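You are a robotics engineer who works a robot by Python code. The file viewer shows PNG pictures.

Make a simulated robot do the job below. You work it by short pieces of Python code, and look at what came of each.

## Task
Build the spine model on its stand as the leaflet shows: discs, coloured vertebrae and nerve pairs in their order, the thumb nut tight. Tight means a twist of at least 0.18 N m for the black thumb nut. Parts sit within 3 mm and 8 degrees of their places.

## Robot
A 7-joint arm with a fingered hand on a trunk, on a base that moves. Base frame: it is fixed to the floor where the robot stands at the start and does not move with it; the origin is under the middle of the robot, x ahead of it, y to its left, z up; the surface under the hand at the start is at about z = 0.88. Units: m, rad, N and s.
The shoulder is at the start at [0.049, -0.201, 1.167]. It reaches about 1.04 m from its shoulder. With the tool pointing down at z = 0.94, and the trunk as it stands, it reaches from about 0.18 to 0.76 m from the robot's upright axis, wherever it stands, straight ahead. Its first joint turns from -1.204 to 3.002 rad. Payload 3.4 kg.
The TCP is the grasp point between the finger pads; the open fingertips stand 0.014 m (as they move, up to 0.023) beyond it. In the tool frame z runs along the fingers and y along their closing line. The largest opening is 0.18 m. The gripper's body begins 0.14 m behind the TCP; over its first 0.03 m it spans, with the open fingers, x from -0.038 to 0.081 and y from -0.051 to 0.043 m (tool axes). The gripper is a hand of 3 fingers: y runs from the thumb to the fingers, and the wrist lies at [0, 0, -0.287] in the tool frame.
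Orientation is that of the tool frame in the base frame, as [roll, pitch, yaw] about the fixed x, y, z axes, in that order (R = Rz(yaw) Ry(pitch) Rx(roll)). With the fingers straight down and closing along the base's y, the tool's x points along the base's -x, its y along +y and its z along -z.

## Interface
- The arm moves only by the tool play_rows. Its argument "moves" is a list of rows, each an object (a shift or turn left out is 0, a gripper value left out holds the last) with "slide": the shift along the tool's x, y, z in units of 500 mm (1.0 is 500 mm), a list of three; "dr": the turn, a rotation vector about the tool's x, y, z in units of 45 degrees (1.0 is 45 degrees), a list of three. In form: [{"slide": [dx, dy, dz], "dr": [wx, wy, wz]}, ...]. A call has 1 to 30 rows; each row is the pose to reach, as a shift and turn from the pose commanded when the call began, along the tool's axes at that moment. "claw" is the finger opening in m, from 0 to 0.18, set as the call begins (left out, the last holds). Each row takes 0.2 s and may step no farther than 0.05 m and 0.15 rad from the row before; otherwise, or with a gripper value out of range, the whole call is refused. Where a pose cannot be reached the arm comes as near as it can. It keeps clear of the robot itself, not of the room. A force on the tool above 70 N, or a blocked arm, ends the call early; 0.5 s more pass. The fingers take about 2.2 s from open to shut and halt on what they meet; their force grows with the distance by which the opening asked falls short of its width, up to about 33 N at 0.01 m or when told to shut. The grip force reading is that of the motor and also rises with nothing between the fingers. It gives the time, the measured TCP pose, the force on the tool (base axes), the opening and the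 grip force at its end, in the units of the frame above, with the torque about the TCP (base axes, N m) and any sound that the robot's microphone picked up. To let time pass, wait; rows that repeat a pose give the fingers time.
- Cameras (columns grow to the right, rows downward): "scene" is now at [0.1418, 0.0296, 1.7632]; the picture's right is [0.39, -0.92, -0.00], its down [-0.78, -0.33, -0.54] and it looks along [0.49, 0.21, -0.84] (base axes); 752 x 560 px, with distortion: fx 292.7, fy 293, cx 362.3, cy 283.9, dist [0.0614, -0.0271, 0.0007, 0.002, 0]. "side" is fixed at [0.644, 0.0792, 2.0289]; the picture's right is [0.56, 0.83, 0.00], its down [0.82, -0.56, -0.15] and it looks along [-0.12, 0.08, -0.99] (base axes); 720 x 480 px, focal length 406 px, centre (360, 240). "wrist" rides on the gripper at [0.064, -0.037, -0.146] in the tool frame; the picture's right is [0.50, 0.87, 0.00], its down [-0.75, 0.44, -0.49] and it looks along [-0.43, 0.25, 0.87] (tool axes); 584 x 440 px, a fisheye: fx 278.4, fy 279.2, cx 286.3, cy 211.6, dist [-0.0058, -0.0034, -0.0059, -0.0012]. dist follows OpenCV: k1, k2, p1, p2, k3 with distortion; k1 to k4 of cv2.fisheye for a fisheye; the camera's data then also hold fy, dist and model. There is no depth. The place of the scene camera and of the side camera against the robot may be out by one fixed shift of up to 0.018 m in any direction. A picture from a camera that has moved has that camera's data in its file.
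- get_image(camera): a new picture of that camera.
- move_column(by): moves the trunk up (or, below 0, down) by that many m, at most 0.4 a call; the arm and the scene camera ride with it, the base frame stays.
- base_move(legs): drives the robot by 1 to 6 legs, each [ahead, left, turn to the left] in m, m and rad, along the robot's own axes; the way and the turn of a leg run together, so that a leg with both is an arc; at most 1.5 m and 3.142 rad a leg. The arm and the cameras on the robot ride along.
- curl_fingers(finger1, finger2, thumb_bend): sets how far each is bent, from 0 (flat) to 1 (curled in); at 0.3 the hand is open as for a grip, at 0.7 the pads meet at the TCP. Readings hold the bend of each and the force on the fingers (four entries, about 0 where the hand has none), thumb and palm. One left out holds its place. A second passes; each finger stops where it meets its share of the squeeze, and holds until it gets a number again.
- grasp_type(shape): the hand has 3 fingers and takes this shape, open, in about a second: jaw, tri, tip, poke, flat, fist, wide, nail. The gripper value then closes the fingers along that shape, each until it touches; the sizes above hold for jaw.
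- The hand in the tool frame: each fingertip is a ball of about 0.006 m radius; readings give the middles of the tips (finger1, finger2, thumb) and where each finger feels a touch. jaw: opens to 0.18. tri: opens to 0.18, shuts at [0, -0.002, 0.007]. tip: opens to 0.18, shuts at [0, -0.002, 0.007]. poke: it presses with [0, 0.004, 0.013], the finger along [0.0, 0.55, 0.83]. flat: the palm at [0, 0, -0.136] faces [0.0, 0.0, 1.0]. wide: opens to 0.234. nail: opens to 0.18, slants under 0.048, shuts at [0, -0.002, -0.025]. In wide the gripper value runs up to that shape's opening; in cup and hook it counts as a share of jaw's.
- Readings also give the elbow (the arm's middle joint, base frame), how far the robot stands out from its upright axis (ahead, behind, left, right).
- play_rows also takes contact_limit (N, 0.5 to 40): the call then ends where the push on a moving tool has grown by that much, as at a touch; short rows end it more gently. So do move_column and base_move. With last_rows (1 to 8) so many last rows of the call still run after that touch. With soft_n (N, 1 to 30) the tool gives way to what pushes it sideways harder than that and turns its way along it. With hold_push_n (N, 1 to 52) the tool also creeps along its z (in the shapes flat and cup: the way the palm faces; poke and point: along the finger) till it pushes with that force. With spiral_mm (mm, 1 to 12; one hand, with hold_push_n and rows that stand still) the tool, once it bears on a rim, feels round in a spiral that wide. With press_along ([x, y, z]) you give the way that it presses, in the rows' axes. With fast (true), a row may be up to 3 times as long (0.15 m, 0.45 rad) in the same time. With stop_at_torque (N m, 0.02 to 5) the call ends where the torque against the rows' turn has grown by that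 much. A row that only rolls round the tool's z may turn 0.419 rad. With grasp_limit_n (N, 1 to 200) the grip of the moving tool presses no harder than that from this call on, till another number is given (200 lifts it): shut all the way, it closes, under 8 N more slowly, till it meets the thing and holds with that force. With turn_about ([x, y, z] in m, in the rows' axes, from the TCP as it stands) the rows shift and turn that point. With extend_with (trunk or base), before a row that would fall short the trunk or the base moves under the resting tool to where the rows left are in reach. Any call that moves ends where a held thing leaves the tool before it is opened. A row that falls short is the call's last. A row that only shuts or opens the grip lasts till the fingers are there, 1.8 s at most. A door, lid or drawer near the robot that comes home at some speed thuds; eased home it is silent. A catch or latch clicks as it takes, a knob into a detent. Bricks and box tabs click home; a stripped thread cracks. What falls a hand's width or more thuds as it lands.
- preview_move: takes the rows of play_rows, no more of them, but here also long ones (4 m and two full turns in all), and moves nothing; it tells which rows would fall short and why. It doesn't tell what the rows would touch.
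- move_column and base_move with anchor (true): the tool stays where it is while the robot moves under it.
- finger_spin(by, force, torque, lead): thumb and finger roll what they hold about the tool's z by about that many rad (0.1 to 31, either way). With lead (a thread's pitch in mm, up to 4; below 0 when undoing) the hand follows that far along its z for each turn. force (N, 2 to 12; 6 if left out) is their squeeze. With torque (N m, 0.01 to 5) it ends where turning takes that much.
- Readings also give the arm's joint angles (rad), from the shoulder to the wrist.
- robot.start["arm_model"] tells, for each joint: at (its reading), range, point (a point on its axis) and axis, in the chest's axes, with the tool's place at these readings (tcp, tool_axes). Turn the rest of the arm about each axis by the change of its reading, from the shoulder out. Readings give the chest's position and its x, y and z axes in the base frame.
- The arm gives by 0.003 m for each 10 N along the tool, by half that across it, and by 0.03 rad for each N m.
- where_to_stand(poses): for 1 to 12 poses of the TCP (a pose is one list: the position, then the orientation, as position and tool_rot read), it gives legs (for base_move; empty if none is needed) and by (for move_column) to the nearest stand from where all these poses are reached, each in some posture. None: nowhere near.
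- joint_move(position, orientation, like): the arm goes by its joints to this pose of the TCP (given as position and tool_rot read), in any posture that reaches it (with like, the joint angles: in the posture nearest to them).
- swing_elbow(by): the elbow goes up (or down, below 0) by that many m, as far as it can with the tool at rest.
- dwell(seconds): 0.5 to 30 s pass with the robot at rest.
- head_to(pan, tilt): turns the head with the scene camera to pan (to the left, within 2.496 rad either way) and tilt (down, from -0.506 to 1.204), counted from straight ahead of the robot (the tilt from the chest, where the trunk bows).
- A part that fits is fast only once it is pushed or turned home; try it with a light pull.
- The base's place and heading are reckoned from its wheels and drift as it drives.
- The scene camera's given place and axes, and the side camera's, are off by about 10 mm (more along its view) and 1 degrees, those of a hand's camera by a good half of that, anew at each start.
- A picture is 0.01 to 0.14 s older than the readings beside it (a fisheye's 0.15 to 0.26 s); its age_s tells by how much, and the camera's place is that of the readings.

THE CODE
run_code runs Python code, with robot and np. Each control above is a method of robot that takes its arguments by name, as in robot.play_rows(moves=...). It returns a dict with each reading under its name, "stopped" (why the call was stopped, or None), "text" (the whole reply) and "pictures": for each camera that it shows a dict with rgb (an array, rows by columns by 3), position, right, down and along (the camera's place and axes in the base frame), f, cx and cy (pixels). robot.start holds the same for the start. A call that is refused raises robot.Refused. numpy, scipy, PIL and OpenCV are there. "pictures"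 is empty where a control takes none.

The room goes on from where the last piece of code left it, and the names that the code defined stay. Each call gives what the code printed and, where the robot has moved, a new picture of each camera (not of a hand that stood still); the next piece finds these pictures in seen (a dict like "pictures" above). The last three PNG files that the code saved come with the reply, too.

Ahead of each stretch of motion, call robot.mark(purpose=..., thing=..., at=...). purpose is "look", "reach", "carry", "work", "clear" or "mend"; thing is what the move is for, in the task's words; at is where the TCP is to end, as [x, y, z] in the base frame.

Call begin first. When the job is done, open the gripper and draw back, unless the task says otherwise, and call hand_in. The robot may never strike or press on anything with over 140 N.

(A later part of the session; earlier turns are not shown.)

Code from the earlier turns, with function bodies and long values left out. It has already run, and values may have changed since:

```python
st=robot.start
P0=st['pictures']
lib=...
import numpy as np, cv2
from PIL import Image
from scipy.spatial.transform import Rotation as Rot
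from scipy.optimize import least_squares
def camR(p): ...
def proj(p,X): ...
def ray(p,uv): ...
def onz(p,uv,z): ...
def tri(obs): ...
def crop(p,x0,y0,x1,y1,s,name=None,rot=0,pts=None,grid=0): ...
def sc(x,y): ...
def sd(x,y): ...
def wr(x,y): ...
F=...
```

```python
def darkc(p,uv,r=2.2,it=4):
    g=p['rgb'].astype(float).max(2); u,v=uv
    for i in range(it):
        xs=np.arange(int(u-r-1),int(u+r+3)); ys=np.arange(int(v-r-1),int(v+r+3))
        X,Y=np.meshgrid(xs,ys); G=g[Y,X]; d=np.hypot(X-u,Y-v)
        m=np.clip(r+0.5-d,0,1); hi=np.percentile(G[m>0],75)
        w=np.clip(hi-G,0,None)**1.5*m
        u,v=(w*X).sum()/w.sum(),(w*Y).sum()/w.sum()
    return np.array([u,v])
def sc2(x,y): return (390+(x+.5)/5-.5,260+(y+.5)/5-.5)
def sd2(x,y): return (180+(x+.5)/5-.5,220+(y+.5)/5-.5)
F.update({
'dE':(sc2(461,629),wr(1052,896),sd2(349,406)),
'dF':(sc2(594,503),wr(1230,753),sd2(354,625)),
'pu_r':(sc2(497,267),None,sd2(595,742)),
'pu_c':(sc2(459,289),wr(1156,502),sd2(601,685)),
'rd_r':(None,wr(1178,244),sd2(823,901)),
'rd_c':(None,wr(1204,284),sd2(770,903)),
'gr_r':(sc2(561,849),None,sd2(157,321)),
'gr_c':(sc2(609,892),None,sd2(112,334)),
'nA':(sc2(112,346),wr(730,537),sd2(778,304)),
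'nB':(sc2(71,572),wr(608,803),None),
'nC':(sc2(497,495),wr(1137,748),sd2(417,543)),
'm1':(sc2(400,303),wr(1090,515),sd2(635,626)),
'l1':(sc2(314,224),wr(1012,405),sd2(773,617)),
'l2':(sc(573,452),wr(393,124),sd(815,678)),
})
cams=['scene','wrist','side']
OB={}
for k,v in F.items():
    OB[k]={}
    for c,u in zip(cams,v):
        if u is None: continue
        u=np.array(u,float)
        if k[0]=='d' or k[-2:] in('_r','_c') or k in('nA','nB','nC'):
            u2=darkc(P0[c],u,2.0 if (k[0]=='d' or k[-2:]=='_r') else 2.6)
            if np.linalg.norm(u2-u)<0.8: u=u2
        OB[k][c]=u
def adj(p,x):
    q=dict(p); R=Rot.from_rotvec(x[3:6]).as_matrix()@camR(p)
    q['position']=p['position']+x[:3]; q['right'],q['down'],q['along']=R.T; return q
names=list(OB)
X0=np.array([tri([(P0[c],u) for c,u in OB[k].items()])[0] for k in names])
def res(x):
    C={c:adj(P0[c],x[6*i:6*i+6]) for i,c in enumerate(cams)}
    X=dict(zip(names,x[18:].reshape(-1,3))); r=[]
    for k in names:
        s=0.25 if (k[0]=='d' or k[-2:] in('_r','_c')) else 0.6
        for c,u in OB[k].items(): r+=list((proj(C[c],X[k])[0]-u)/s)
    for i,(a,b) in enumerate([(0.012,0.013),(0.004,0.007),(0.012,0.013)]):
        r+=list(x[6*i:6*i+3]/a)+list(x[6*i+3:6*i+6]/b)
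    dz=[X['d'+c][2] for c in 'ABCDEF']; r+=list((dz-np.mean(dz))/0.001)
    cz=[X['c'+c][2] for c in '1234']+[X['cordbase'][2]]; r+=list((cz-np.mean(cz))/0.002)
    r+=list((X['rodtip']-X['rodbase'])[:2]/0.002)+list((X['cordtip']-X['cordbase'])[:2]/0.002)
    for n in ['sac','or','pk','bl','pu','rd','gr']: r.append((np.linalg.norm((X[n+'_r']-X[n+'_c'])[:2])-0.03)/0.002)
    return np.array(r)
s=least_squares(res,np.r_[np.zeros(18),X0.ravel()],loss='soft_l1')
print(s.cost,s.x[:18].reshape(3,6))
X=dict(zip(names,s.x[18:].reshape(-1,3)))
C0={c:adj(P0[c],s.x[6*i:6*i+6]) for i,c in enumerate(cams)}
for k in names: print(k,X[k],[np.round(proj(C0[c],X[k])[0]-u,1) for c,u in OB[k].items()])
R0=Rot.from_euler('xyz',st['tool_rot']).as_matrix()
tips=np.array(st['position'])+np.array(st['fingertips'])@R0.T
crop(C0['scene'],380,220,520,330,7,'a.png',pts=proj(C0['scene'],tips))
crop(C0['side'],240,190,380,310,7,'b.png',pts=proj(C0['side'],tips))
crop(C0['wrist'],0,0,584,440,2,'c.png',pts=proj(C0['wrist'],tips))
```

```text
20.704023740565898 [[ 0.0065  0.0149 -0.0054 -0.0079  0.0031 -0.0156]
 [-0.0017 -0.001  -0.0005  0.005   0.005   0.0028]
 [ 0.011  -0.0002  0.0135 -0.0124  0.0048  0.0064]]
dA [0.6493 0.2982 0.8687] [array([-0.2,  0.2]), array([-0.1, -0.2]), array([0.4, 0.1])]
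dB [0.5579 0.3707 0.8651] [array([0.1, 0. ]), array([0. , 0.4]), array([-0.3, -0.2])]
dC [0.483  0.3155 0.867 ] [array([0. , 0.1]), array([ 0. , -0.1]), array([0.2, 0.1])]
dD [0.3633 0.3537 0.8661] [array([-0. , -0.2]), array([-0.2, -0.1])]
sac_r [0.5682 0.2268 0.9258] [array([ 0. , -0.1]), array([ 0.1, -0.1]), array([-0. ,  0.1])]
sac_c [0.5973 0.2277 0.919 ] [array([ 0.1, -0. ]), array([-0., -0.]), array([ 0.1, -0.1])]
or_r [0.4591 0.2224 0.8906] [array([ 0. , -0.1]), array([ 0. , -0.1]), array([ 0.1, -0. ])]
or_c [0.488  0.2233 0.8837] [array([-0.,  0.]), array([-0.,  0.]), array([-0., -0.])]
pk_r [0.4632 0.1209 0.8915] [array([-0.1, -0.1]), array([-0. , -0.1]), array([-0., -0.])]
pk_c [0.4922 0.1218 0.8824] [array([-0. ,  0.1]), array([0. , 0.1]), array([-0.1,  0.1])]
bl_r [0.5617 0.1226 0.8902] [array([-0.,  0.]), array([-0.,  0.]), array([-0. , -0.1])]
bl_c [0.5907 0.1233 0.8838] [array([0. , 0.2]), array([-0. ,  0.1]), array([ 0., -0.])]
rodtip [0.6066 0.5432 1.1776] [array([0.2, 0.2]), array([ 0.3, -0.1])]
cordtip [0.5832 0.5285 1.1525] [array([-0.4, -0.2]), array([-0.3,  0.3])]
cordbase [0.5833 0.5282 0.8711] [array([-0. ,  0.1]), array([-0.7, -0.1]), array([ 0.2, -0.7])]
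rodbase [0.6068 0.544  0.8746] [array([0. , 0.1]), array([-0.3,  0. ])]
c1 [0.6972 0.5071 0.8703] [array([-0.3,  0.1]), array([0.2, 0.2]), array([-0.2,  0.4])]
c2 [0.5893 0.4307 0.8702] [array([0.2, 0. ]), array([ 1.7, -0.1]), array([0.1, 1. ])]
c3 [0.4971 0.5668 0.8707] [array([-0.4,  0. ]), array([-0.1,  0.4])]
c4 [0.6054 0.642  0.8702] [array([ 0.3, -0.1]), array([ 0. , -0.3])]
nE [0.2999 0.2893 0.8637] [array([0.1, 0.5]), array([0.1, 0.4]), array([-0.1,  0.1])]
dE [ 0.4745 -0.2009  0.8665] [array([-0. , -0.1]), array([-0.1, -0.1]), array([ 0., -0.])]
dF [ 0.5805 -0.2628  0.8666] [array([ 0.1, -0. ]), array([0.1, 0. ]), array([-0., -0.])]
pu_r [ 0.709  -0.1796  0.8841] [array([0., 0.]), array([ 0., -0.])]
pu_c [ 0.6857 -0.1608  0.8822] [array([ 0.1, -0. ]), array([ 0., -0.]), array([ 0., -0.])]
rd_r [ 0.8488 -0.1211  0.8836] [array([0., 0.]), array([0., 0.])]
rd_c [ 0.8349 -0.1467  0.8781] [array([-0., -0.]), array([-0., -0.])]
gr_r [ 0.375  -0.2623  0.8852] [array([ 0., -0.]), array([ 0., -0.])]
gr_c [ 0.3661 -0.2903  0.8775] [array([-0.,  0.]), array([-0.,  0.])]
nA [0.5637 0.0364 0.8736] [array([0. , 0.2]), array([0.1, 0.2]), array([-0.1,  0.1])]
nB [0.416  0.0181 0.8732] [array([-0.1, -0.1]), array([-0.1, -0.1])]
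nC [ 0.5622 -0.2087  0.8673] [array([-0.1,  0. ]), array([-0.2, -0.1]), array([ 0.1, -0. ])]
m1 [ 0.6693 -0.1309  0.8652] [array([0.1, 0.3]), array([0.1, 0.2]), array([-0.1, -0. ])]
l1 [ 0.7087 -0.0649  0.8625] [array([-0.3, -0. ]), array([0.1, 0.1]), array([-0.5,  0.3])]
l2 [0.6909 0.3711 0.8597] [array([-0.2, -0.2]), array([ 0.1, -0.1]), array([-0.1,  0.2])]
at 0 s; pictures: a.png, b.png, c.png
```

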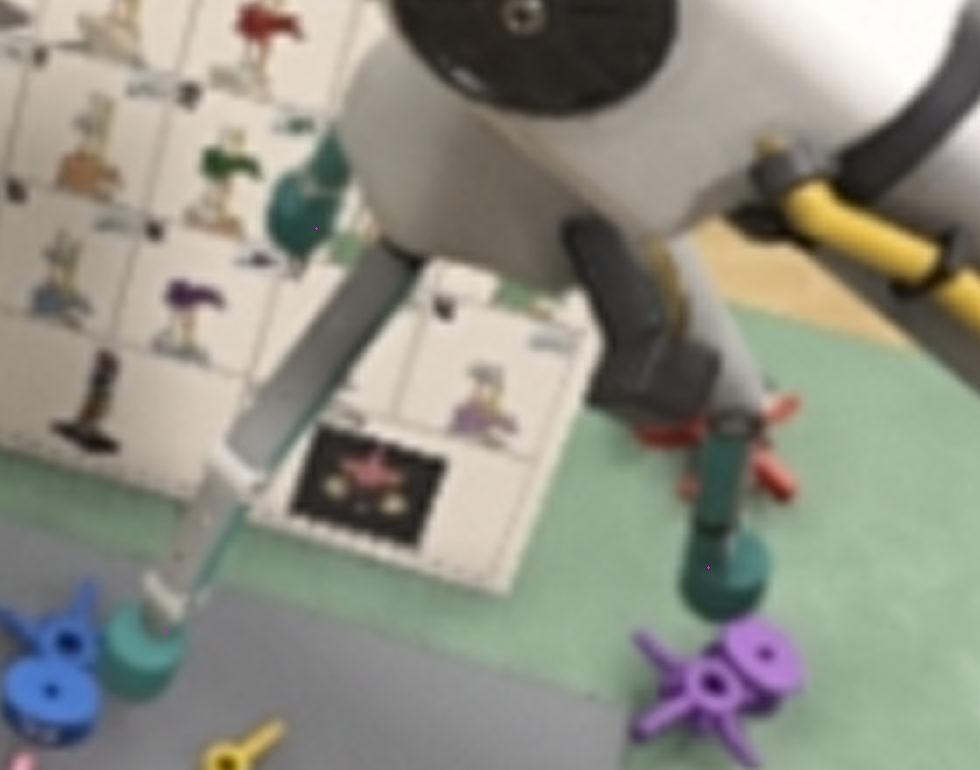

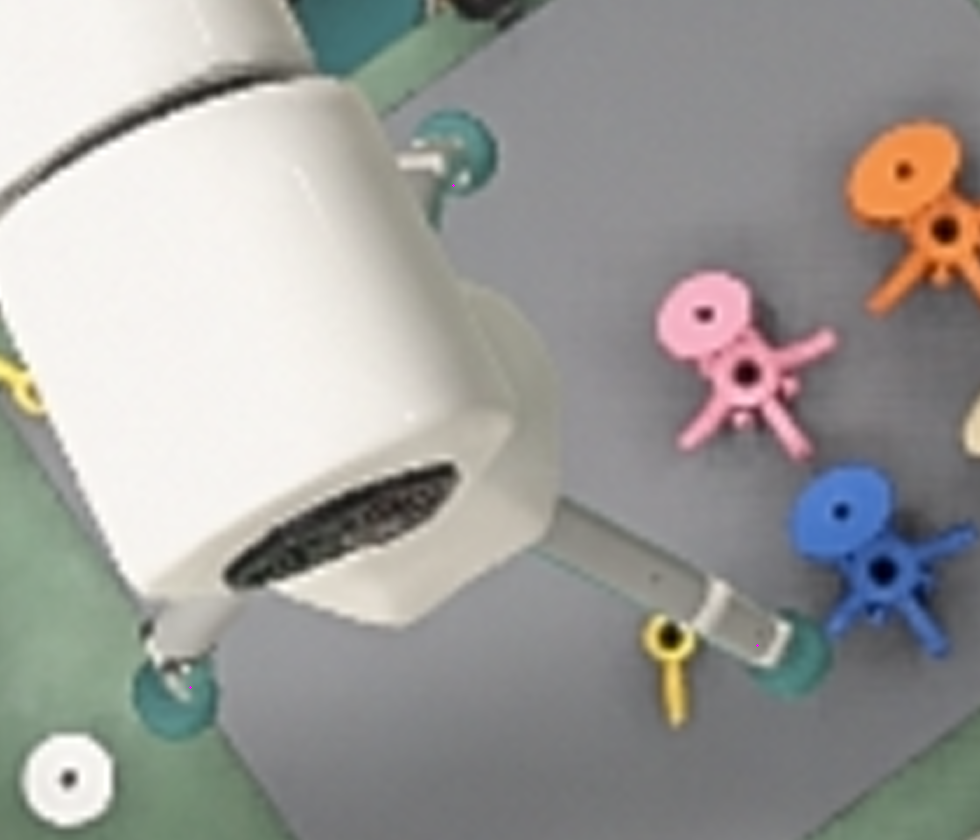

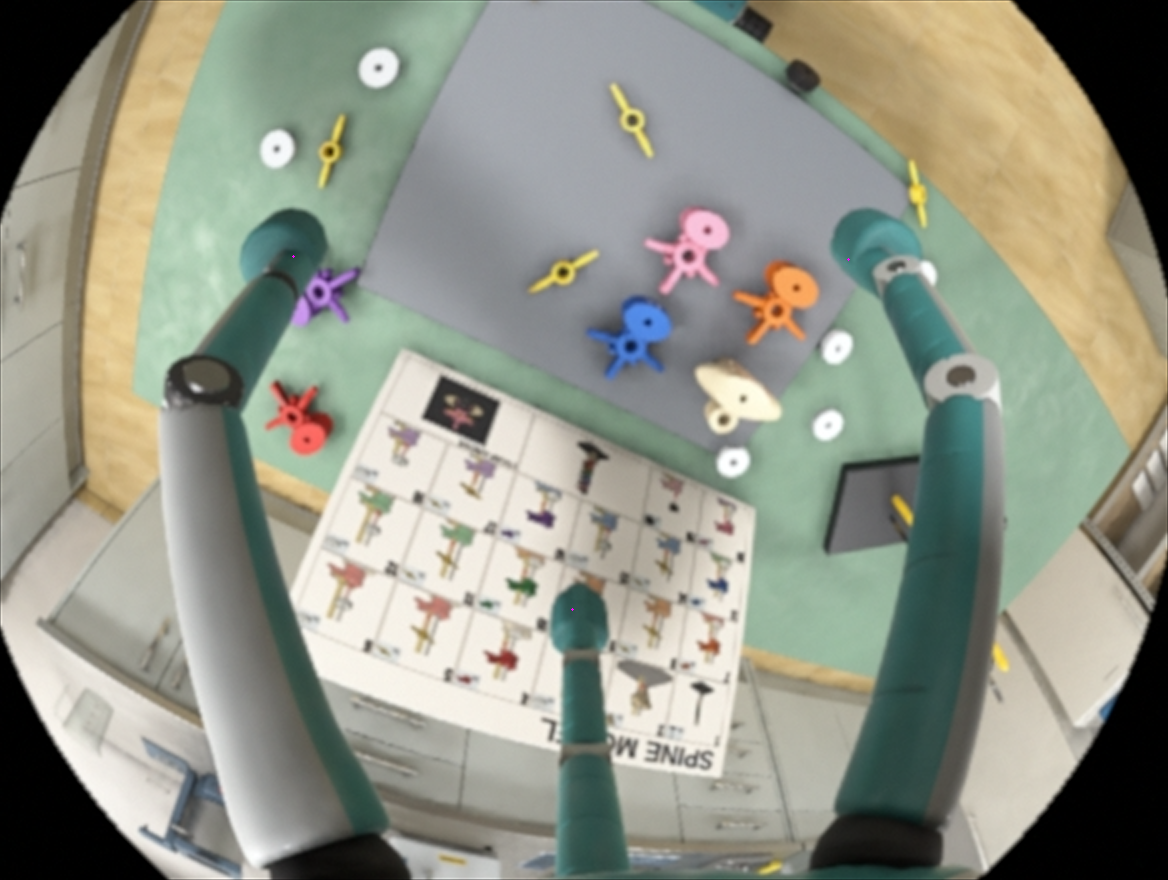

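```python
crop(C0['scene'],180,330,580,560,3.2,'a.png',grid=20)
crop(C0['side'],60,0,400,300,3.5,'b.png',grid=20)
for uv in [(343,443),(345,455),(408,475),(328,480),(405,520),(434,512),(492,512)]:
    print(uv,onz(C0['scene'],uv,0.04))
for uv in [(103,313),(556,487),(556,300),(218,192)]: print('table',onz(C0['scene'],uv,0.858))
for uv in [(163,295),(545,24),(680,180),(283,478)]: print('table side',onz(C0['side'],uv,0.858))
print('nut',tri([(C0['scene'],np.array(sc(693,1247))),(C0['wrist'],np.array(wr(310,878)))]))
print('nD',onz(C0['scene'],sc2(279,822),0.872))
print('leaf top',tri([(C0['scene'],np.array([320+190/7,175+65/7])),(C0['side'],np.array([535-50/6,425-772/6]))]))
print('leaf top r',tri([(C0['wrist'],np.array([395-1250/5,400-500/5])),(C0['side'],np.array([535-1003/6,425-42/6]))]))
print(robot.where_to_stand(poses=[[0.607,0.544,1.26,np.pi,0,np.pi],[0.607,0.544,1.04,np.pi,0,np.pi],[0.849,-0.121,0.885,np.pi,0,np.pi],[0.3,0.289,0.87,np.pi,0,np.pi],[0.375,-0.262,0.88,np.pi,0,np.pi]]))
```

```text
(343, 443) [0.2236 0.1775 0.04  ]
(345, 455) [0.1801 0.1472 0.04  ]
(408, 475) [ 0.2205 -0.1681  0.04  ]
(328, 480) [0.0571 0.1822 0.04  ]
(405, 520) [ 0.0555 -0.2035  0.04  ]
(434, 512) [ 0.1328 -0.3175  0.04  ]
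(492, 512) [ 0.234  -0.5606  0.04  ]
table [0.2436 1.011  0.858 ]
table [ 0.3032 -0.4101  0.858 ]
table [ 0.8617 -0.3871  0.858 ]
table [0.878  1.0258 0.858 ]
table side [ 0.3189 -0.4035  0.858 ]
table side [0.2566 1.0328 0.858 ]
table side [0.8857 1.0526 0.858 ]
table side [ 0.9309 -0.3764  0.858 ]
nut (array([0.2909, 0.1224, 0.8688]), [array([-0.14, -0.15]), array([-0.18, -0.25])])
nD [ 0.3332 -0.1259  0.872 ]
leaf top (array([0.8505, 0.3795, 1.124 ]), [array([-0.26, -0.09]), array([-0.28,  0.27])])
leaf top r (array([ 0.8828, -0.0629,  1.0602]), [array([-2.29, -0.77]), array([ 1.56, -1.21])])
{'stopped': None, 'text': 'legs: [[0.0, 0.075, 0.0], [0.0, 0.0, 1.571]]\nby: 0.1', 'legs': [[0.0, 0.075, 0.0], [0.0, 0.0, 1.571]], 'by': 0.1, 'pictures': {}}
at 0 s; pictures: scene, wrist, side, a.png, b.png
```

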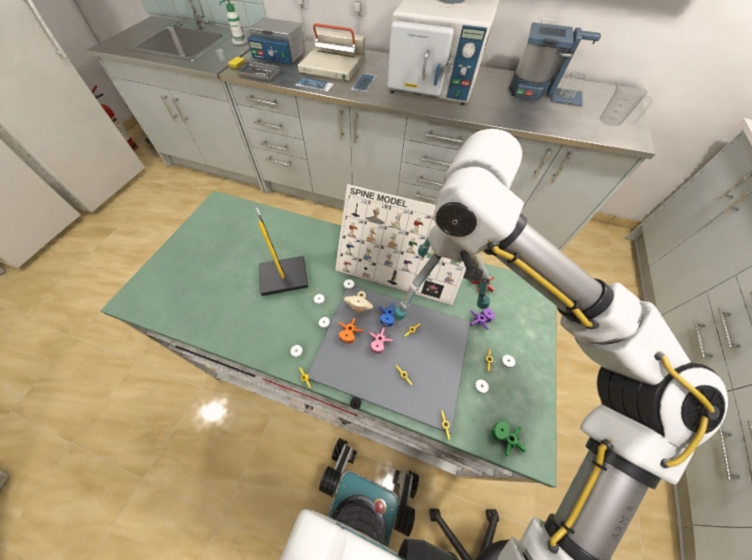

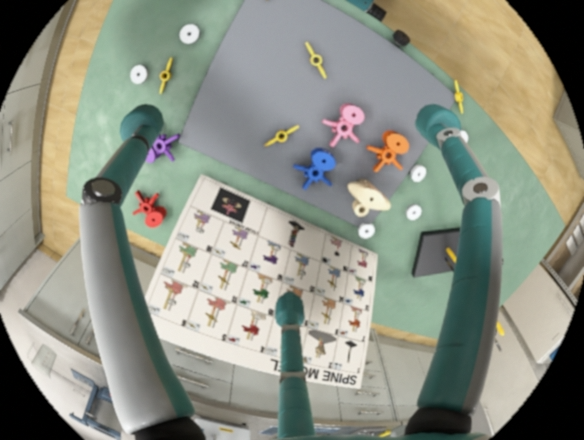

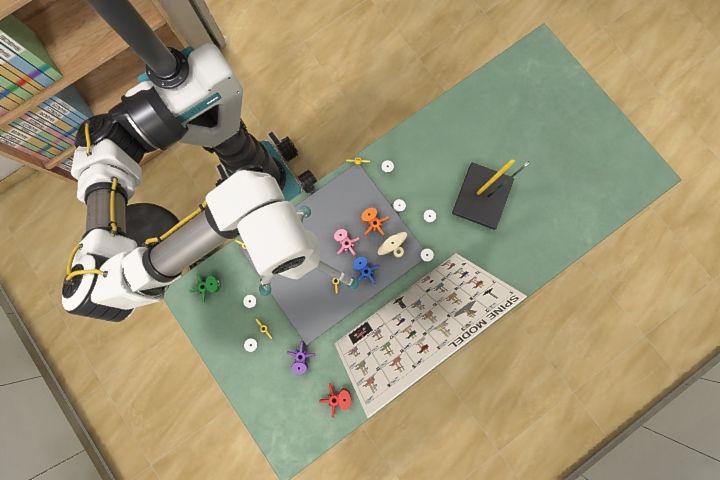

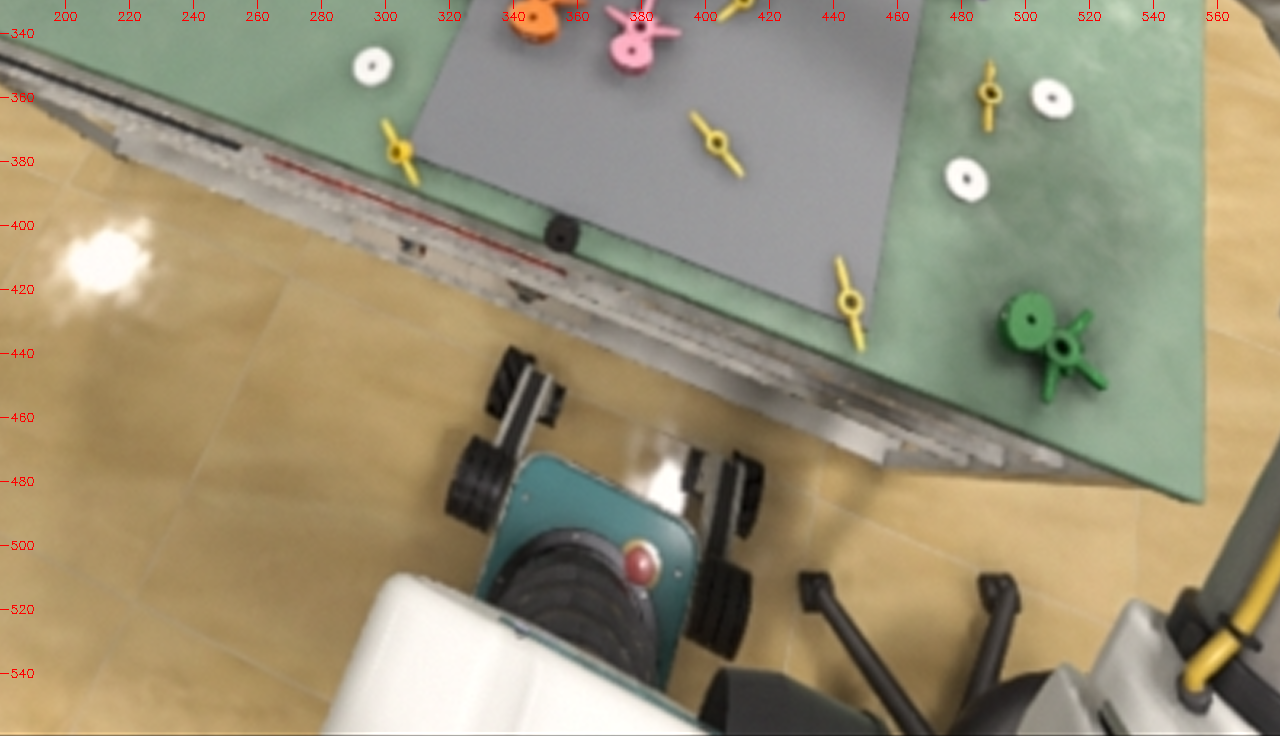

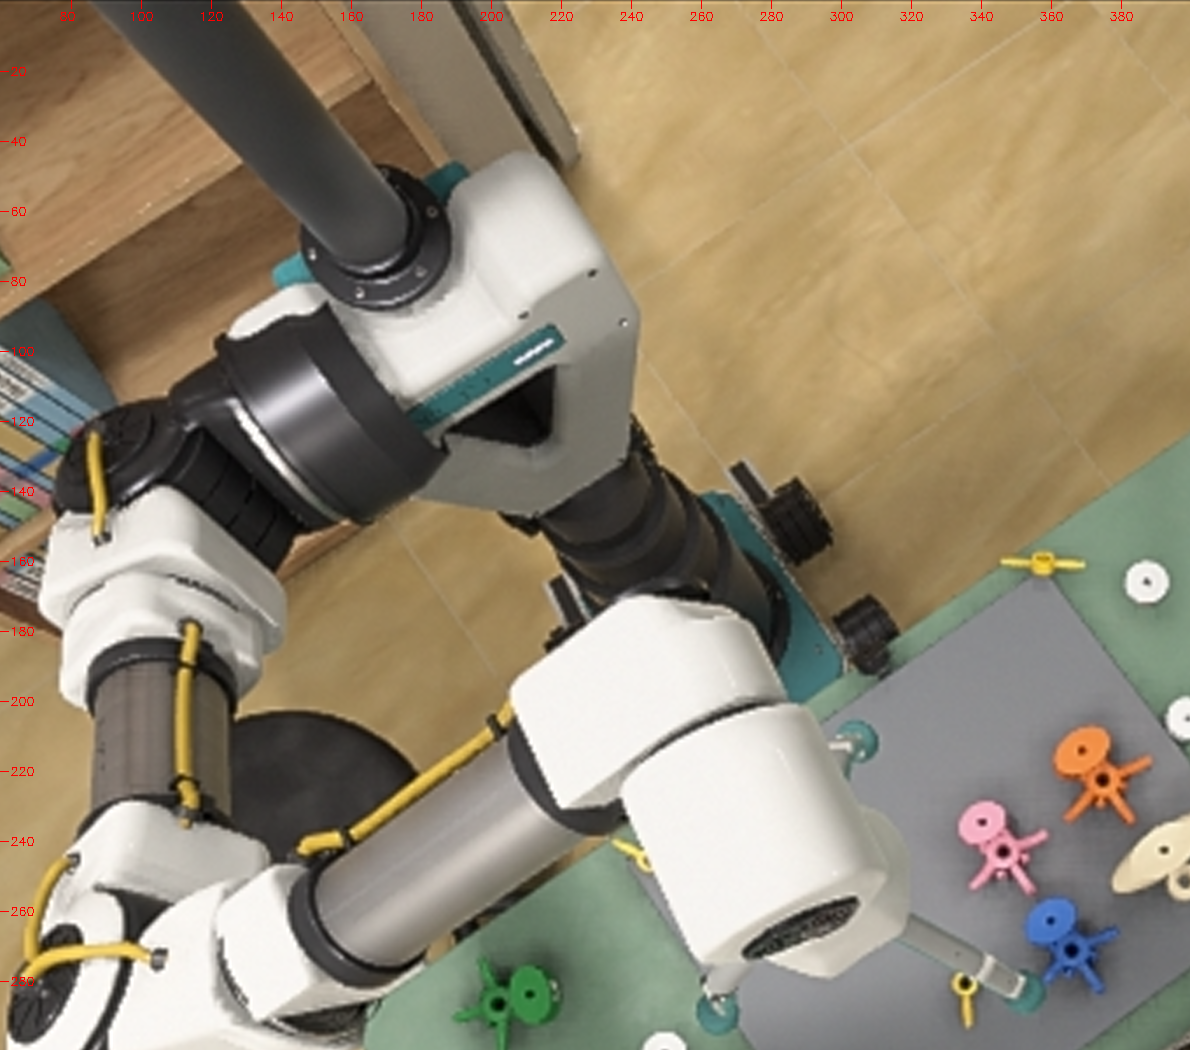

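```python
am=st['arm_model']
lib2=r'''
Q0=np.array(am['at']); RNG=np.array(am['range']); PT=np.array(am['point']); AX=np.array(am['axis']); AX=AX/np.linalg.norm(AX,axis=1)[:,None]
def orth(M):
    U,_,Vt=np.linalg.svd(np.array(M,float)); return U@Vt
TC0=np.array(am['tcp']); TR0=orth(np.array(am['tool_axes']).T)
def fk(q,allp=False):
    R=np.eye(3);t=np.zeros(3);pts=[];axs=[]
    for i in range(7):
        pts.append(R@PT[i]+t); axs.append(R@AX[i])
        Ri=Rot.from_rotvec(AX[i]*(q[i]-Q0[i])).as_matrix()
        t=R@(PT[i]-Ri@PT[i])+t; R=R@Ri
    if allp: return R@TC0+t,R@TR0,np.array(pts),np.array(axs)
    return R@TC0+t,R@TR0
def ik(p,R,q,it=120,w=0.05):
    q=np.array(q,float); mid=RNG.mean(1); half=(RNG[:,1]-RNG[:,0])/2
    for k in range(it):
        pp,RR,pts,axs=fk(q,True)
        e=np.r_[p-pp,0.3*Rot.from_matrix(R@RR.T).as_rotvec()]
        J=np.vstack([np.cross(axs,pp-pts).T,0.3*axs.T])
        Ji=J.T@np.linalg.inv(J@J.T+1e-4*np.eye(6))
        g=-((q-mid)/half)**5/half
        dq=Ji@e+(np.eye(7)-Ji@J)@(g*w*(k<it-15)*4)
        n=np.abs(dq).max(); q=np.clip(q+dq*min(1,0.25/max(n,1e-9)),RNG[:,0],RNG[:,1])
    pp,RR=fk(q); return q,np.linalg.norm(p-pp)+0.3*np.linalg.norm(Rot.from_matrix(R@RR.T).as_rotvec())
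def Rz(a): return Rot.from_euler('z',a).as_matrix()
def Rdown(yang,tilt=0.0):
    # tool pointing down, tool +y at heading yang (deg); tilt (deg) leans the wrist toward the thumb (-y)
    a=np.radians(yang); y=np.array([np.cos(a),np.sin(a),0]); z=np.array([0,0,-1.]); R=np.stack([np.cross(y,z),y,z],1)
    return R@Rot.from_euler('x',-np.radians(tilt)).as_matrix()
'''
exec(lib2)
print(Rdown(90,20))
pp,RR,pts,axs=fk(Q0,True); print(pts, np.linalg.norm(pts[3]-pts[1]),np.linalg.norm(pts[5]-pts[3]))
CA=orth(np.array(st['chest axes']).T); CP=np.array(st['chest position']); print(CP+CA@pp, st['position'])
for uv in [(218,378),(457,472)]: print('plinth',onz(C0['scene'],uv,0.0),onz(C0['scene'],uv,0.1))
def ang(v): return np.degrees(np.arctan2(v[1],v[0]))
for n in ['sac','rd','or','gr','bl','pu','pk']: print(n,X[n+'_r'],round(ang(X[n+'_c']-X[n+'_r']),1))
T={'sac':([.568,.227,.92],2),'rd':([.849,-.121,.88],-119),'gr':([.375,-.262,.88],-108),'pu':([.709,-.18,.88],141),'or':([.459,.222,.885],2),'nE':([.3,.289,.875],150),'nut':([.291,.122,.88],150),'dF':([.58,-.263,.875],150),
'hi':([.607,.544,1.26],-145),'lo':([.607,.544,1.04],-145)}
def evalstand(bx,by,h,up,verbose=True):
    Rc=Rz(h)@CA; Pc=np.array([bx,by,up])+Rz(h)@CP; out={}
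    for k,(p,ya) in T.items():
        q,e=ik(Rc.T@(np.array(p)-Pc),Rc.T@Rdown(ya),Q0)
        out[k]=(q,e)
        if verbose: print('  ',k,np.round(q,2),round(e,4),'elb',np.round(Pc+Rc@fk(q,True)[2][3],2))
    return out
for cand in [(0,0.28,0.45,0.15),(0,0.2,0.9,0.12),(0,0.075,1.571,0.1)]:
    print(cand,'shoulder',np.array([cand[0],cand[1],cand[3]])+Rz(cand[2])@np.array([0.049,-0.201,1.167])); evalstand(*cand)
```

```text
[[-1.      0.      0.    ]
 [ 0.      0.9397  0.342 ]
 [ 0.      0.342  -0.9397]]
[[ 0.0157 -0.1232  0.0006]
 [ 0.0156 -0.1981  0.0008]
 [ 0.1104 -0.2297  0.0586]
 [ 0.3331 -0.2743  0.207 ]
 [ 0.3674 -0.1816  0.2717]
 [ 0.4498  0.0274  0.3825]
 [ 0.4554  0.0272  0.3278]] 0.38617499919078135 0.3680244964672868
[0.5192 0.0237 1.2169] [0.524, 0.0197, 1.2151]
plinth [0.259  0.9906 0.    ] [0.2527 0.9367 0.1   ]
plinth [ 0.327  -0.3937  0.    ] [ 0.3169 -0.3688  0.1   ]
sac [0.5682 0.2268 0.9258] 1.7
rd [ 0.8488 -0.1211  0.8836] -118.6
or [0.4591 0.2224 0.8906] 1.8
gr [ 0.375  -0.2623  0.8852] -107.8
bl [0.5617 0.1226 0.8902] 1.5
pu [ 0.709  -0.1796  0.8841] 141.1
pk [0.4632 0.1209 0.8915] 1.7
(0, 0.28, 0.45, 0.15) shoulder [0.1315 0.1203 1.317 ]
   sac [ 1.4   1.17 -1.59  2.17  1.34 -1.42  1.44] 0.0 elb [ 0.44 -0.11  1.27]
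   rd [ 1.37  0.85 -1.41  0.37  1.57 -1.34 -3.  ] 0.3868 elb [ 0.49 -0.    1.24]
   gr [ 0.76  2.19 -1.7   2.13  1.57 -0.56 -3.  ] 0.3124 elb [ 0.16 -0.23  1.47]
   pu [ 1.12  1.45 -1.36  1.32  1.59 -1.24 -2.15] 0.0 elb [ 0.36 -0.19  1.28]
   or [ 1.19  1.23 -1.57  2.45  1.11 -1.41  1.67] 0.0 elb [ 0.41 -0.14  1.24]
   nE [ 1.05  0.95 -1.72  2.51  0.83 -1.63 -0.41] 0.1382 elb [ 0.44 -0.06  1.17]
   nut [ 0.57  1.78 -1.56  2.51  0.52 -1.21 -0.8 ] 0.3627 elb [ 0.28 -0.23  1.36]
   dF [ 1.06  1.78 -1.53  1.61  1.69 -1.02 -2.37] 0.0 elb [ 0.26 -0.24  1.35]
   hi [ 2.11  0.26 -1.66  1.25  1.97 -1.73 -2.3 ] 0.0 elb [0.47 0.21 1.48]
   lo [ 1.77  0.35 -1.69  1.48  1.67 -1.5  -2.18] 0.0 elb [0.51 0.19 1.35]
(0, 0.2, 0.9, 0.12) shoulder [0.1879 0.1134 1.287 ]
   sac [ 1.24  1.65 -1.42  2.36  1.39 -1.35  1.6 ] 0.0 elb [ 0.49 -0.12  1.29]
   rd [ 1.5   1.62 -1.8   1.03  1.79 -1.23 -3.  ] 0.2796 elb [ 0.5  -0.12  1.28]
   gr [ 0.86  2.57 -2.18  2.27  1.57 -0.35 -3.  ] 0.315 elb [ 0.23 -0.21  1.5 ]
   pu [ 1.27  2.03 -1.73  1.61  1.75 -1.05 -2.05] 0.0 elb [ 0.38 -0.21  1.34]
   or [ 1.05  1.66 -1.48  2.51  1.13 -1.27  1.9 ] 0.09 elb [ 0.49 -0.13  1.29]
   nE [ 0.97  1.25 -1.6   2.51  0.85 -1.59 -0.11] 0.2618 elb [ 0.54 -0.02  1.19]
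   nut [-0.55  2.54 -1.02  2.51 -0.46 -0.65  0.7 ] 0.377 elb [0.5  0.12 1.52]
   dF [ 1.12  2.3  -1.87  1.83  1.82 -0.81 -2.35] 0.0 elb [ 0.3  -0.24  1.4 ]
   hi [ 2.23  0.66 -1.78  1.37  1.98 -1.8  -2.14] 0.0 elb [0.53 0.2  1.45]
   lo [ 1.83  0.81 -1.69  1.64  1.68 -1.56 -2.02] 0.0 elb [0.57 0.18 1.33]
(0, 0.075, 1.571, 0.1) shoulder [0.201 0.124 1.267]
   sac [ 1.14  2.33 -1.58  2.42  1.51 -1.04  1.64] 0.0 elb [ 0.5  -0.09  1.39]
   rd [ 1.77  2.39 -1.81  1.12  1.58 -1.38 -3.  ] 0.2677 elb [ 0.49 -0.13  1.23]
   gr [ 2.97  2.57  2.44  0.03  2.44 -2.01 -0.41] 1.02 elb [0.39 0.06 0.94]
   pu [ 1.18  2.57 -2.11  1.63  2.08 -0.82 -2.18] 0.0261 elb [ 0.43 -0.16  1.4 ]
   or [ 0.95  2.32 -1.7   2.51  1.12 -0.86  2.05] 0.164 elb [ 0.5  -0.06  1.42]
   nE [ 0.92  2.   -1.6   2.51  0.88 -1.19  0.08] 0.4038 elb [0.56 0.03 1.36]
   nut [-0.48  2.38 -1.51  2.51 -0.84 -0.75  1.26] 0.3434 elb [0.49 0.26 1.48]
   dF [ 2.46  2.57 -0.53  2.38  1.81 -2.01 -2.3 ] 0.9337 elb [ 0.42 -0.12  1.06]
   hi [ 2.63  1.25 -2.06  1.42  1.79 -2.01 -2.03] 0.0213 elb [0.56 0.22 1.38]
   lo [ 1.57  1.5  -1.31  1.71  1.59 -1.73 -1.97] 0.0 elb [0.58 0.18 1.27]
at 0 s; pictures: none, as the robot has not moved
```

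```python
def pose6(p,R): return list(map(float,p))+list(map(float,Rot.from_matrix(R).as_euler('xyz')))
for ya in (121,1): print(robot.where_to_stand(poses=[pose6([.849,-.121,.885],Rdown(ya))])['text'])
def rows_to(p0,R0,poses):
    return [{'slide':list(map(float,R0.T@(np.array(p)-p0)/0.5)),'dr':list(map(float,Rot.from_matrix(R0.T@R).as_rotvec()/(np.pi/4)))} for p,R in poses]
print(robot.preview_move(moves=rows_to(np.array(st['position']),R0,[([.7,-.121,1.0],Rdown(121)),([.849,-.121,.885],Rdown(121))]))['text'])
def ik2(p,R,q0):
    mid=RNG.mean(1); half=(RNG[:,1]-RNG[:,0])/2
    def f(q):
        pp,RR=fk(q); return np.r_[(p-pp)*100,30*Rot.from_matrix(R@RR.T).as_rotvec(),0.05*((q-mid)/half)**3]
    s=least_squares(f,np.clip(q0,RNG[:,0]+1e-3,RNG[:,1]-1e-3),bounds=(RNG[:,0],RNG[:,1]),max_nfev=60)
    return s.x,np.linalg.norm(s.fun[:6])/100
T={'sac':([.568,.227,.92],2),'rd':([.849,-.121,.88],121),'gr':([.375,-.262,.88],132),'pu':([.709,-.18,.88],141),'or':([.459,.222,.885],122),'nE':([.3,.289,.875],120),'nD':([.333,-.126,.875],120),'nut':([.291,.122,.88],120),'dF':([.58,-.263,.875],120),
'hi':([.607,.544,1.26],95),'lo':([.607,.544,1.04],95)}
def evalstand(bx,by,h,up):
    Rc=Rz(h)@CA; Pc=np.array([bx,by,up])+Rz(h)@CP
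    for k,(p,ya) in T.items():
        q,e=ik2(Rc.T@(np.array(p)-Pc),Rc.T@Rdown(ya),[1.4,1.2,-1.5,1.5,1.5,-1.4,0])
        print('  ',k,np.round(q,2),round(e,4),'elb',np.round(Pc+Rc@fk(q,True)[2][3],2))
for cand in [(-0.03,0.17,1.1,0.13),(-0.035,0.33,0.3,0.13)]:
    print(cand,'shoulder',np.array([cand[0],cand[1],cand[3]])+Rz(cand[2])@np.array([0.049,-0.201,1.167])); evalstand(*cand)
for uv in [(140,166),(175,143),(224,45)]: print('shelf',onz(C0['side'],uv,0.0))
for uv in [(339,438),(332,457),(417,474),(319,482),(414,520)]: print('wheel',onz(C0['scene'],uv,0.05))
for uv in [(270,132),(296,148),(315,180),(218,165)]: print('wheel side',onz(C0['side'],uv,0.06))
```

```text
legs: [[0.0, 0.0, 0.262]]
by: -0.2
legs: [[0.0, 0.0, 0.262]]
by: -0.2
would fall short: row 2 (row 2: the arm is stretched; short by 0.061 m and 0.0 rad; the last pose is in reach with the trunk moved by -0.15 m; with extend_with the robot looks for a place from which the rows are in reach)
fingertips at the last pose, as now bent (base frame): [[0.751, -0.121, 0.879], [0.894, -0.035, 0.879], [0.897, -0.202, 0.879]]
(-0.03, 0.17, 1.1, 0.13) shoulder [0.1714 0.1225 1.297 ]
   sac [ 0.86  1.87 -1.21  2.31  1.45 -1.12  1.58] 0.0 elb [ 0.48 -0.09  1.37]
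   rd [ 0.96  1.67 -1.58  0.8   2.16 -1.13 -2.02] 0.0 elb [ 0.51 -0.06  1.3 ]
   gr [-0.02  2.02 -2.23  2.2   1.62  0.69 -1.62] 0.0 elb [ 0.49 -0.04  1.44]
   pu [ 1.25  2.14 -1.86  1.51  1.89 -0.96 -2.13] 0.0 elb [ 0.4  -0.18  1.36]
   or [ 2.35  2.07 -2.57  2.51  1.13 -1.62 -0.44] 0.0161 elb [ 0.43 -0.14  1.17]
   nE [ 0.02  0.8  -0.37  2.51  0.89 -2.01 -0.04] 0.0727 elb [0.41 0.01 1.02]
   nD [ 0.73  2.48 -2.49  2.3  -0.7  -0.05  0.59] 0.0 elb [ 0.31 -0.16  1.52]
   nut [-0.95  2.57 -0.87  2.51 -1.1  -0.63  2.19] 0.0492 elb [0.5  0.27 1.43]
   dF [ 1.    2.33 -2.02  1.72  2.11 -0.64 -1.99] 0.0 elb [ 0.35 -0.19  1.44]
   hi [ 2.25  0.87 -1.82  1.37  1.9  -1.85 -0.06] 0.0 elb [0.52 0.2  1.44]
   lo [ 1.71  1.03 -1.56  1.62  1.6  -1.62  0.04] 0.0 elb [0.55 0.18 1.31]
(-0.035, 0.33, 0.3, 0.13) shoulder [0.0712 0.1525 1.297 ]
   sac [ 1.5   1.03 -1.61  2.01  1.41 -1.44  1.25] 0.0 elb [ 0.37 -0.08  1.26]
   rd [ 1.46  0.71 -1.53  0.35  1.57 -1.26 -2.17] 0.0588 elb [0.43 0.03 1.23]
   gr [ 0.81  2.01 -1.44  1.94  1.69 -0.83 -2.11] 0.0 elb [ 0.1  -0.22  1.4 ]
   pu [ 1.36  1.09 -1.43  0.85  1.55 -1.37 -2.41] 0.0 elb [ 0.36 -0.1   1.24]
   or [ 1.29  1.15 -1.55  2.33  1.23 -1.44 -0.64] 0.0 elb [ 0.34 -0.12  1.23]
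   nE [ 0.52  0.73 -0.96  2.51  0.91 -2.01 -0.41] 0.0352 elb [ 0.28 -0.03  1.03]
   nD [ 0.82  2.06 -1.52  2.36  1.31 -0.81 -1.39] 0.0 elb [ 0.08 -0.22  1.41]
   nut [-0.19  0.79 -0.02  2.51  0.94 -2.01 -1.07] 0.0677 elb [ 0.11 -0.12  1.03]
   dF [ 0.87  1.49 -1.07  1.3   1.59 -1.27 -2.  ] 0.0 elb [ 0.23 -0.2   1.27]
   hi [ 2.13  0.1  -1.68  1.03  2.   -1.76 -0.42] 0.0 elb [0.4  0.25 1.47]
   lo [ 1.8   0.23 -1.69  1.34  1.72 -1.51 -0.26] 0.0 elb [0.45 0.21 1.34]
shelf [-0.5762 -0.5194  0.    ]
shelf [-0.5822 -0.3027  0.    ]
shelf [-0.9185  0.2034  0.    ]
wheel [0.2357 0.2047 0.05  ]
wheel [0.1483 0.203  0.05  ]
wheel [ 0.2404 -0.2057  0.05  ]
wheel [0.0348 0.2178 0.05  ]
wheel [ 0.0714 -0.2393  0.05  ]
wheel side [-0.3217  0.1452  0.06  ]
wheel side [-0.1742  0.2099  0.06  ]
wheel side [0.0219 0.1988 0.06  ]
wheel side [-0.3208 -0.168   0.06  ]
at 0 s; pictures: scene, wrist, side
```

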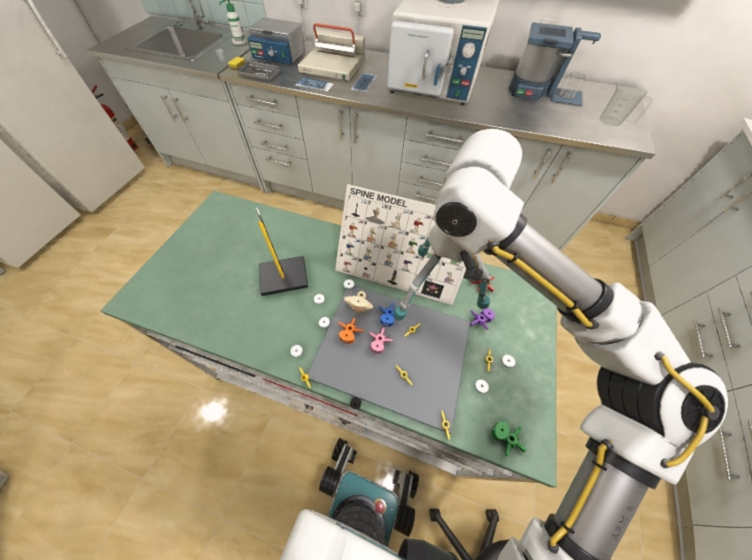

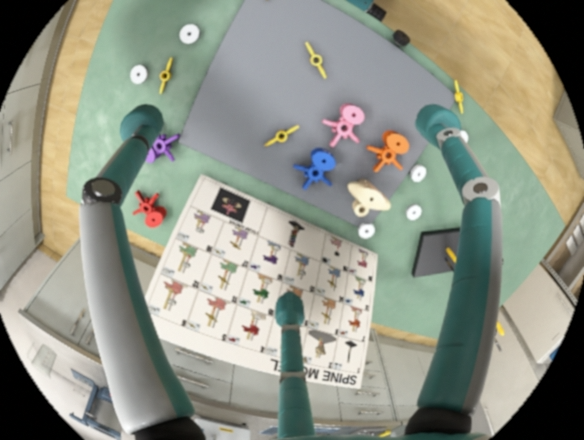

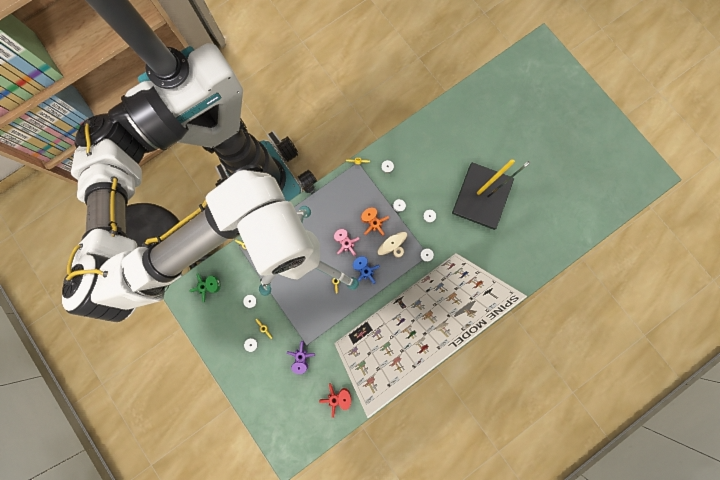

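```python
LOG=[]
def show(r,keys=('stopped','time_s','position','tool_rot','ft_force','wrist_torque','finger_gap','finger_force','joint angles')):
    print({k:r.get(k) for k in keys})
robot.mark(purpose='reach',thing='sacrum',at=[0.568,0.227,0.92])
r=robot.move_column(by=0.1,anchor=True); print(r['text'])
```

```text
time_s: 2.1
position: [0.5238, 0.0195, 1.2149]
tool_rot: [3.141, -0.002, -3.141]
ft_force: [-0.3, -0.3, 0.0]
wrist_torque: [-0.01, 0.03, 0.0]
finger_gap: 0.1797
finger_force: 0.0
shape: jaw
bend: [0.3, 0.3, 0.3]
finger forces: [0.0, 0.0, 0.0, 0.0, 0.1, 0.0]
fingertips: [[0.0826, 0.0488, 0.0064], [-0.0824, 0.0486, 0.0069], [-0.0001, -0.0958, 0.0073]]
joint angles: [1.915, 0.335, -1.335, 1.686, 1.923, -1.862, -0.131]
elbow: [0.3778, -0.2977, 1.3908]
trunk travel left (down, up): [-0.375, 0.167]
robot x, y, heading: [-0.0024, -0.0009, 0.001]
stands out: [0.616, 0.265, 0.247, 0.372]
chest position: [0.0118, -0.0029, 1.2683]
chest axes: [[0.9996, 0.0001, -0.0276], [0.0, 1.0, 0.0025], [0.0276, -0.0025, 0.9996]]
head pan, tilt: [0.398, 1.002]
at 2 s; pictures: scene, wrist, side
```

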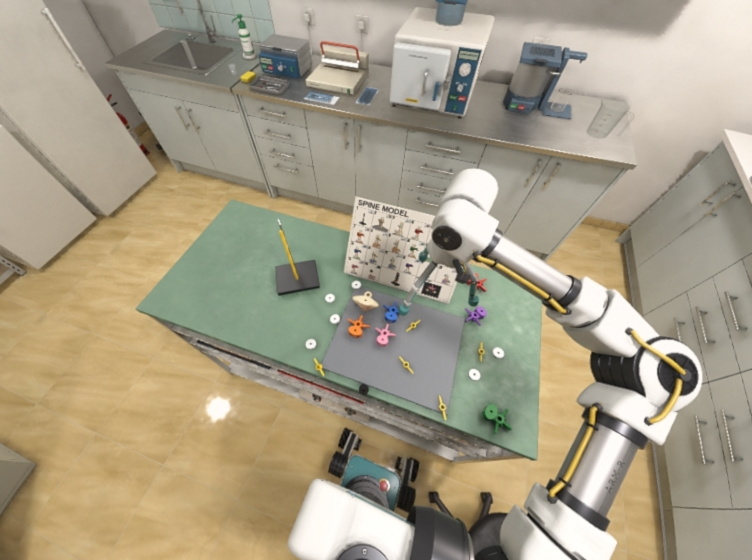

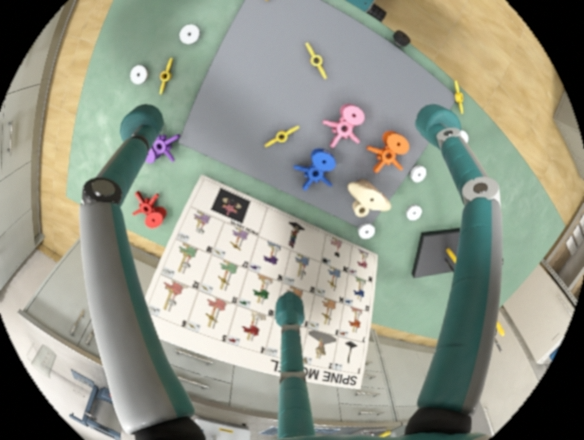

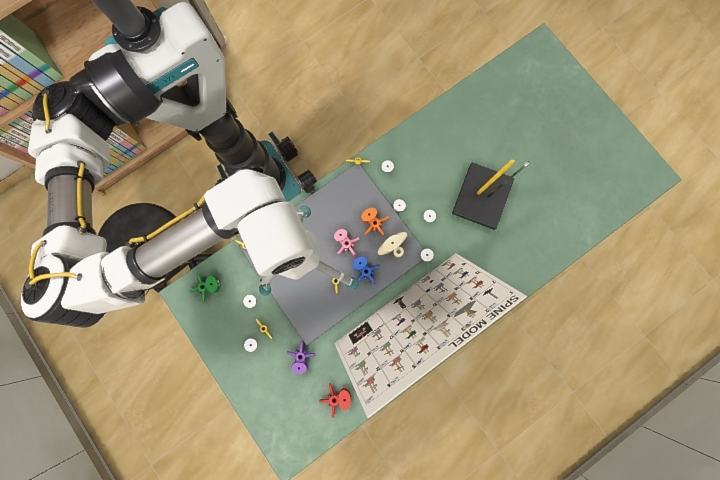

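```python
def twist(d,h0,t):
    v=Rz(-(h0+t/2))@np.array([d[0],d[1],0]); k=1 if abs(t)<1e-6 else (t/2)/np.sin(t/2)
    return [float(v[0]*k),float(v[1]*k),float(t)]
P1=dict(seen); r1=r
r=robot.base_move(legs=[twist((-0.058,0.11),0,0.5)],anchor=True); print(r['text'])
```

```text
time_s: 6.8
position: [0.5246, 0.0191, 1.2142]
tool_rot: [-3.141, 0.001, 3.138]
ft_force: [0.3, 0.8, 0.8]
wrist_torque: [0.02, 0.01, -0.02]
finger_gap: 0.1797
finger_force: 0.1
shape: jaw
bend: [0.3, 0.3, 0.3]
finger forces: [0.1, 0.0, 0.0, 0.1, 0.0, 0.1]
fingertips: [[0.0826, 0.0488, 0.0064], [-0.0824, 0.0486, 0.0069], [-0.0001, -0.0958, 0.0073]]
joint angles: [1.977, 1.159, -1.363, 1.967, 1.951, -2.012, -0.162]
elbow: [0.3697, -0.2719, 1.3422]
trunk travel left (down, up): [-0.374, 0.169]
robot x, y, heading: [-0.0587, 0.1137, 0.494]
stands out: [0.571, 0.282, 0.263, 0.625]
chest position: [-0.0465, 0.1098, 1.267]
chest axes: [[0.8789, 0.4763, -0.0267], [-0.4763, 0.8793, 0.0053], [0.026, 0.0081, 0.9996]]
head pan, tilt: [0.398, 1.002]
at 7 s; pictures: scene, wrist, side
```

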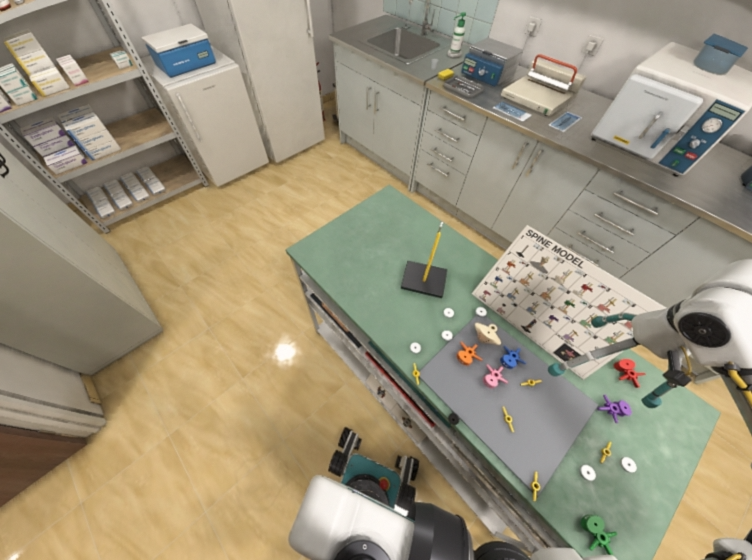

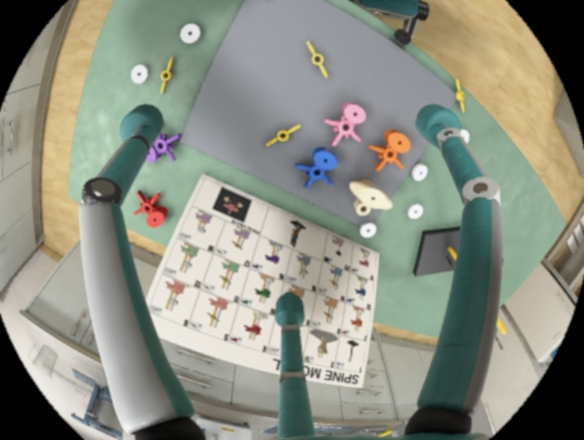

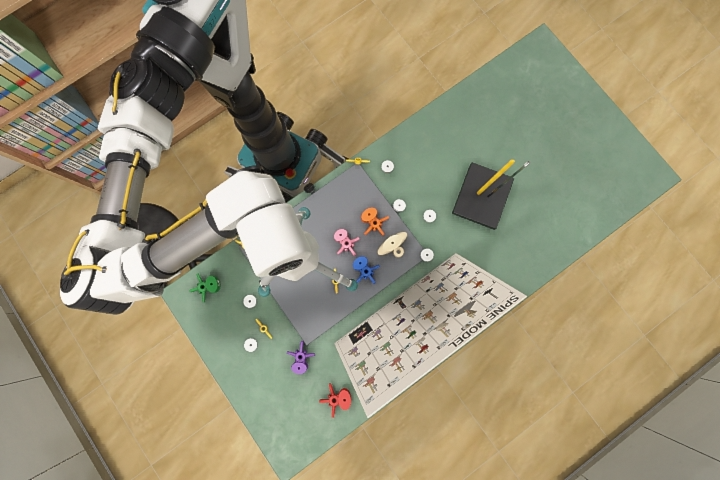

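```python
P2=dict(seen); r2=r
r=robot.base_move(legs=[twist((0.032,0.04),0.494,0.68)]); print(r['text'])
r=robot.head_to(pan=-0.72,tilt=1.0); print(r['text'])
```

```text
time_s: 8.9
position: [0.483, 0.4512, 1.2148]
tool_rot: [3.141, 0.001, -2.455]
ft_force: [0.3, 0.2, 0.4]
wrist_torque: [0.01, 0.02, 0.01]
finger_gap: 0.1797
finger_force: 0.0
shape: jaw
bend: [0.3, 0.3, 0.3]
finger forces: [0.0, 0.1, 0.1, 0.0, 0.1, 0.0]
fingertips: [[0.0826, 0.0488, 0.0064], [-0.0824, 0.0486, 0.0069], [-0.0001, -0.0958, 0.0073]]
joint angles: [1.977, 1.159, -1.363, 1.967, 1.951, -2.014, -0.161]
elbow: [0.5514, 0.1267, 1.3422]
trunk travel left (down, up): [-0.374, 0.169]
robot x, y, heading: [-0.0264, 0.1518, 1.187]
stands out: [0.571, 0.284, 0.265, 0.624]
chest position: [-0.0147, 0.1586, 1.2681]
chest axes: [[0.3747, 0.9267, -0.0275], [-0.927, 0.375, 0.005], [0.015, 0.0236, 0.9996]]
head pan, tilt: [0.398, 1.002]
time_s: 10.7
position: [0.4827, 0.451, 1.2148]
tool_rot: [3.139, 0.003, -2.455]
ft_force: [-0.2, 0.2, 0.2]
wrist_torque: [-0.02, 0.02, -0.05]
finger_gap: 0.1797
finger_force: 0.1
shape: jaw
bend: [0.3, 0.3, 0.3]
finger forces: [0.0, 0.1, 0.0, 0.0, 0.0, 0.0]
fingertips: [[0.0826, 0.0488, 0.0064], [-0.0824, 0.0486, 0.0069], [-0.0001, -0.0958, 0.0073]]
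joint angles: [1.977, 1.157, -1.363, 1.967, 1.951, -2.012, -0.161]
elbow: [0.5498, 0.1303, 1.3444]
trunk travel left (down, up): [-0.374, 0.169]
robot x, y, heading: [-0.0264, 0.1518, 1.187]
stands out: [0.571, 0.284, 0.265, 0.624]
chest position: [-0.0155, 0.1574, 1.2668]
chest axes: [[0.3751, 0.9266, -0.0268], [-0.9269, 0.3754, 0.0053], [0.015, 0.0229, 0.9996]]
head pan, tilt: [-0.723, 1.0]
at 11 s; pictures: scene, wrist, side
```

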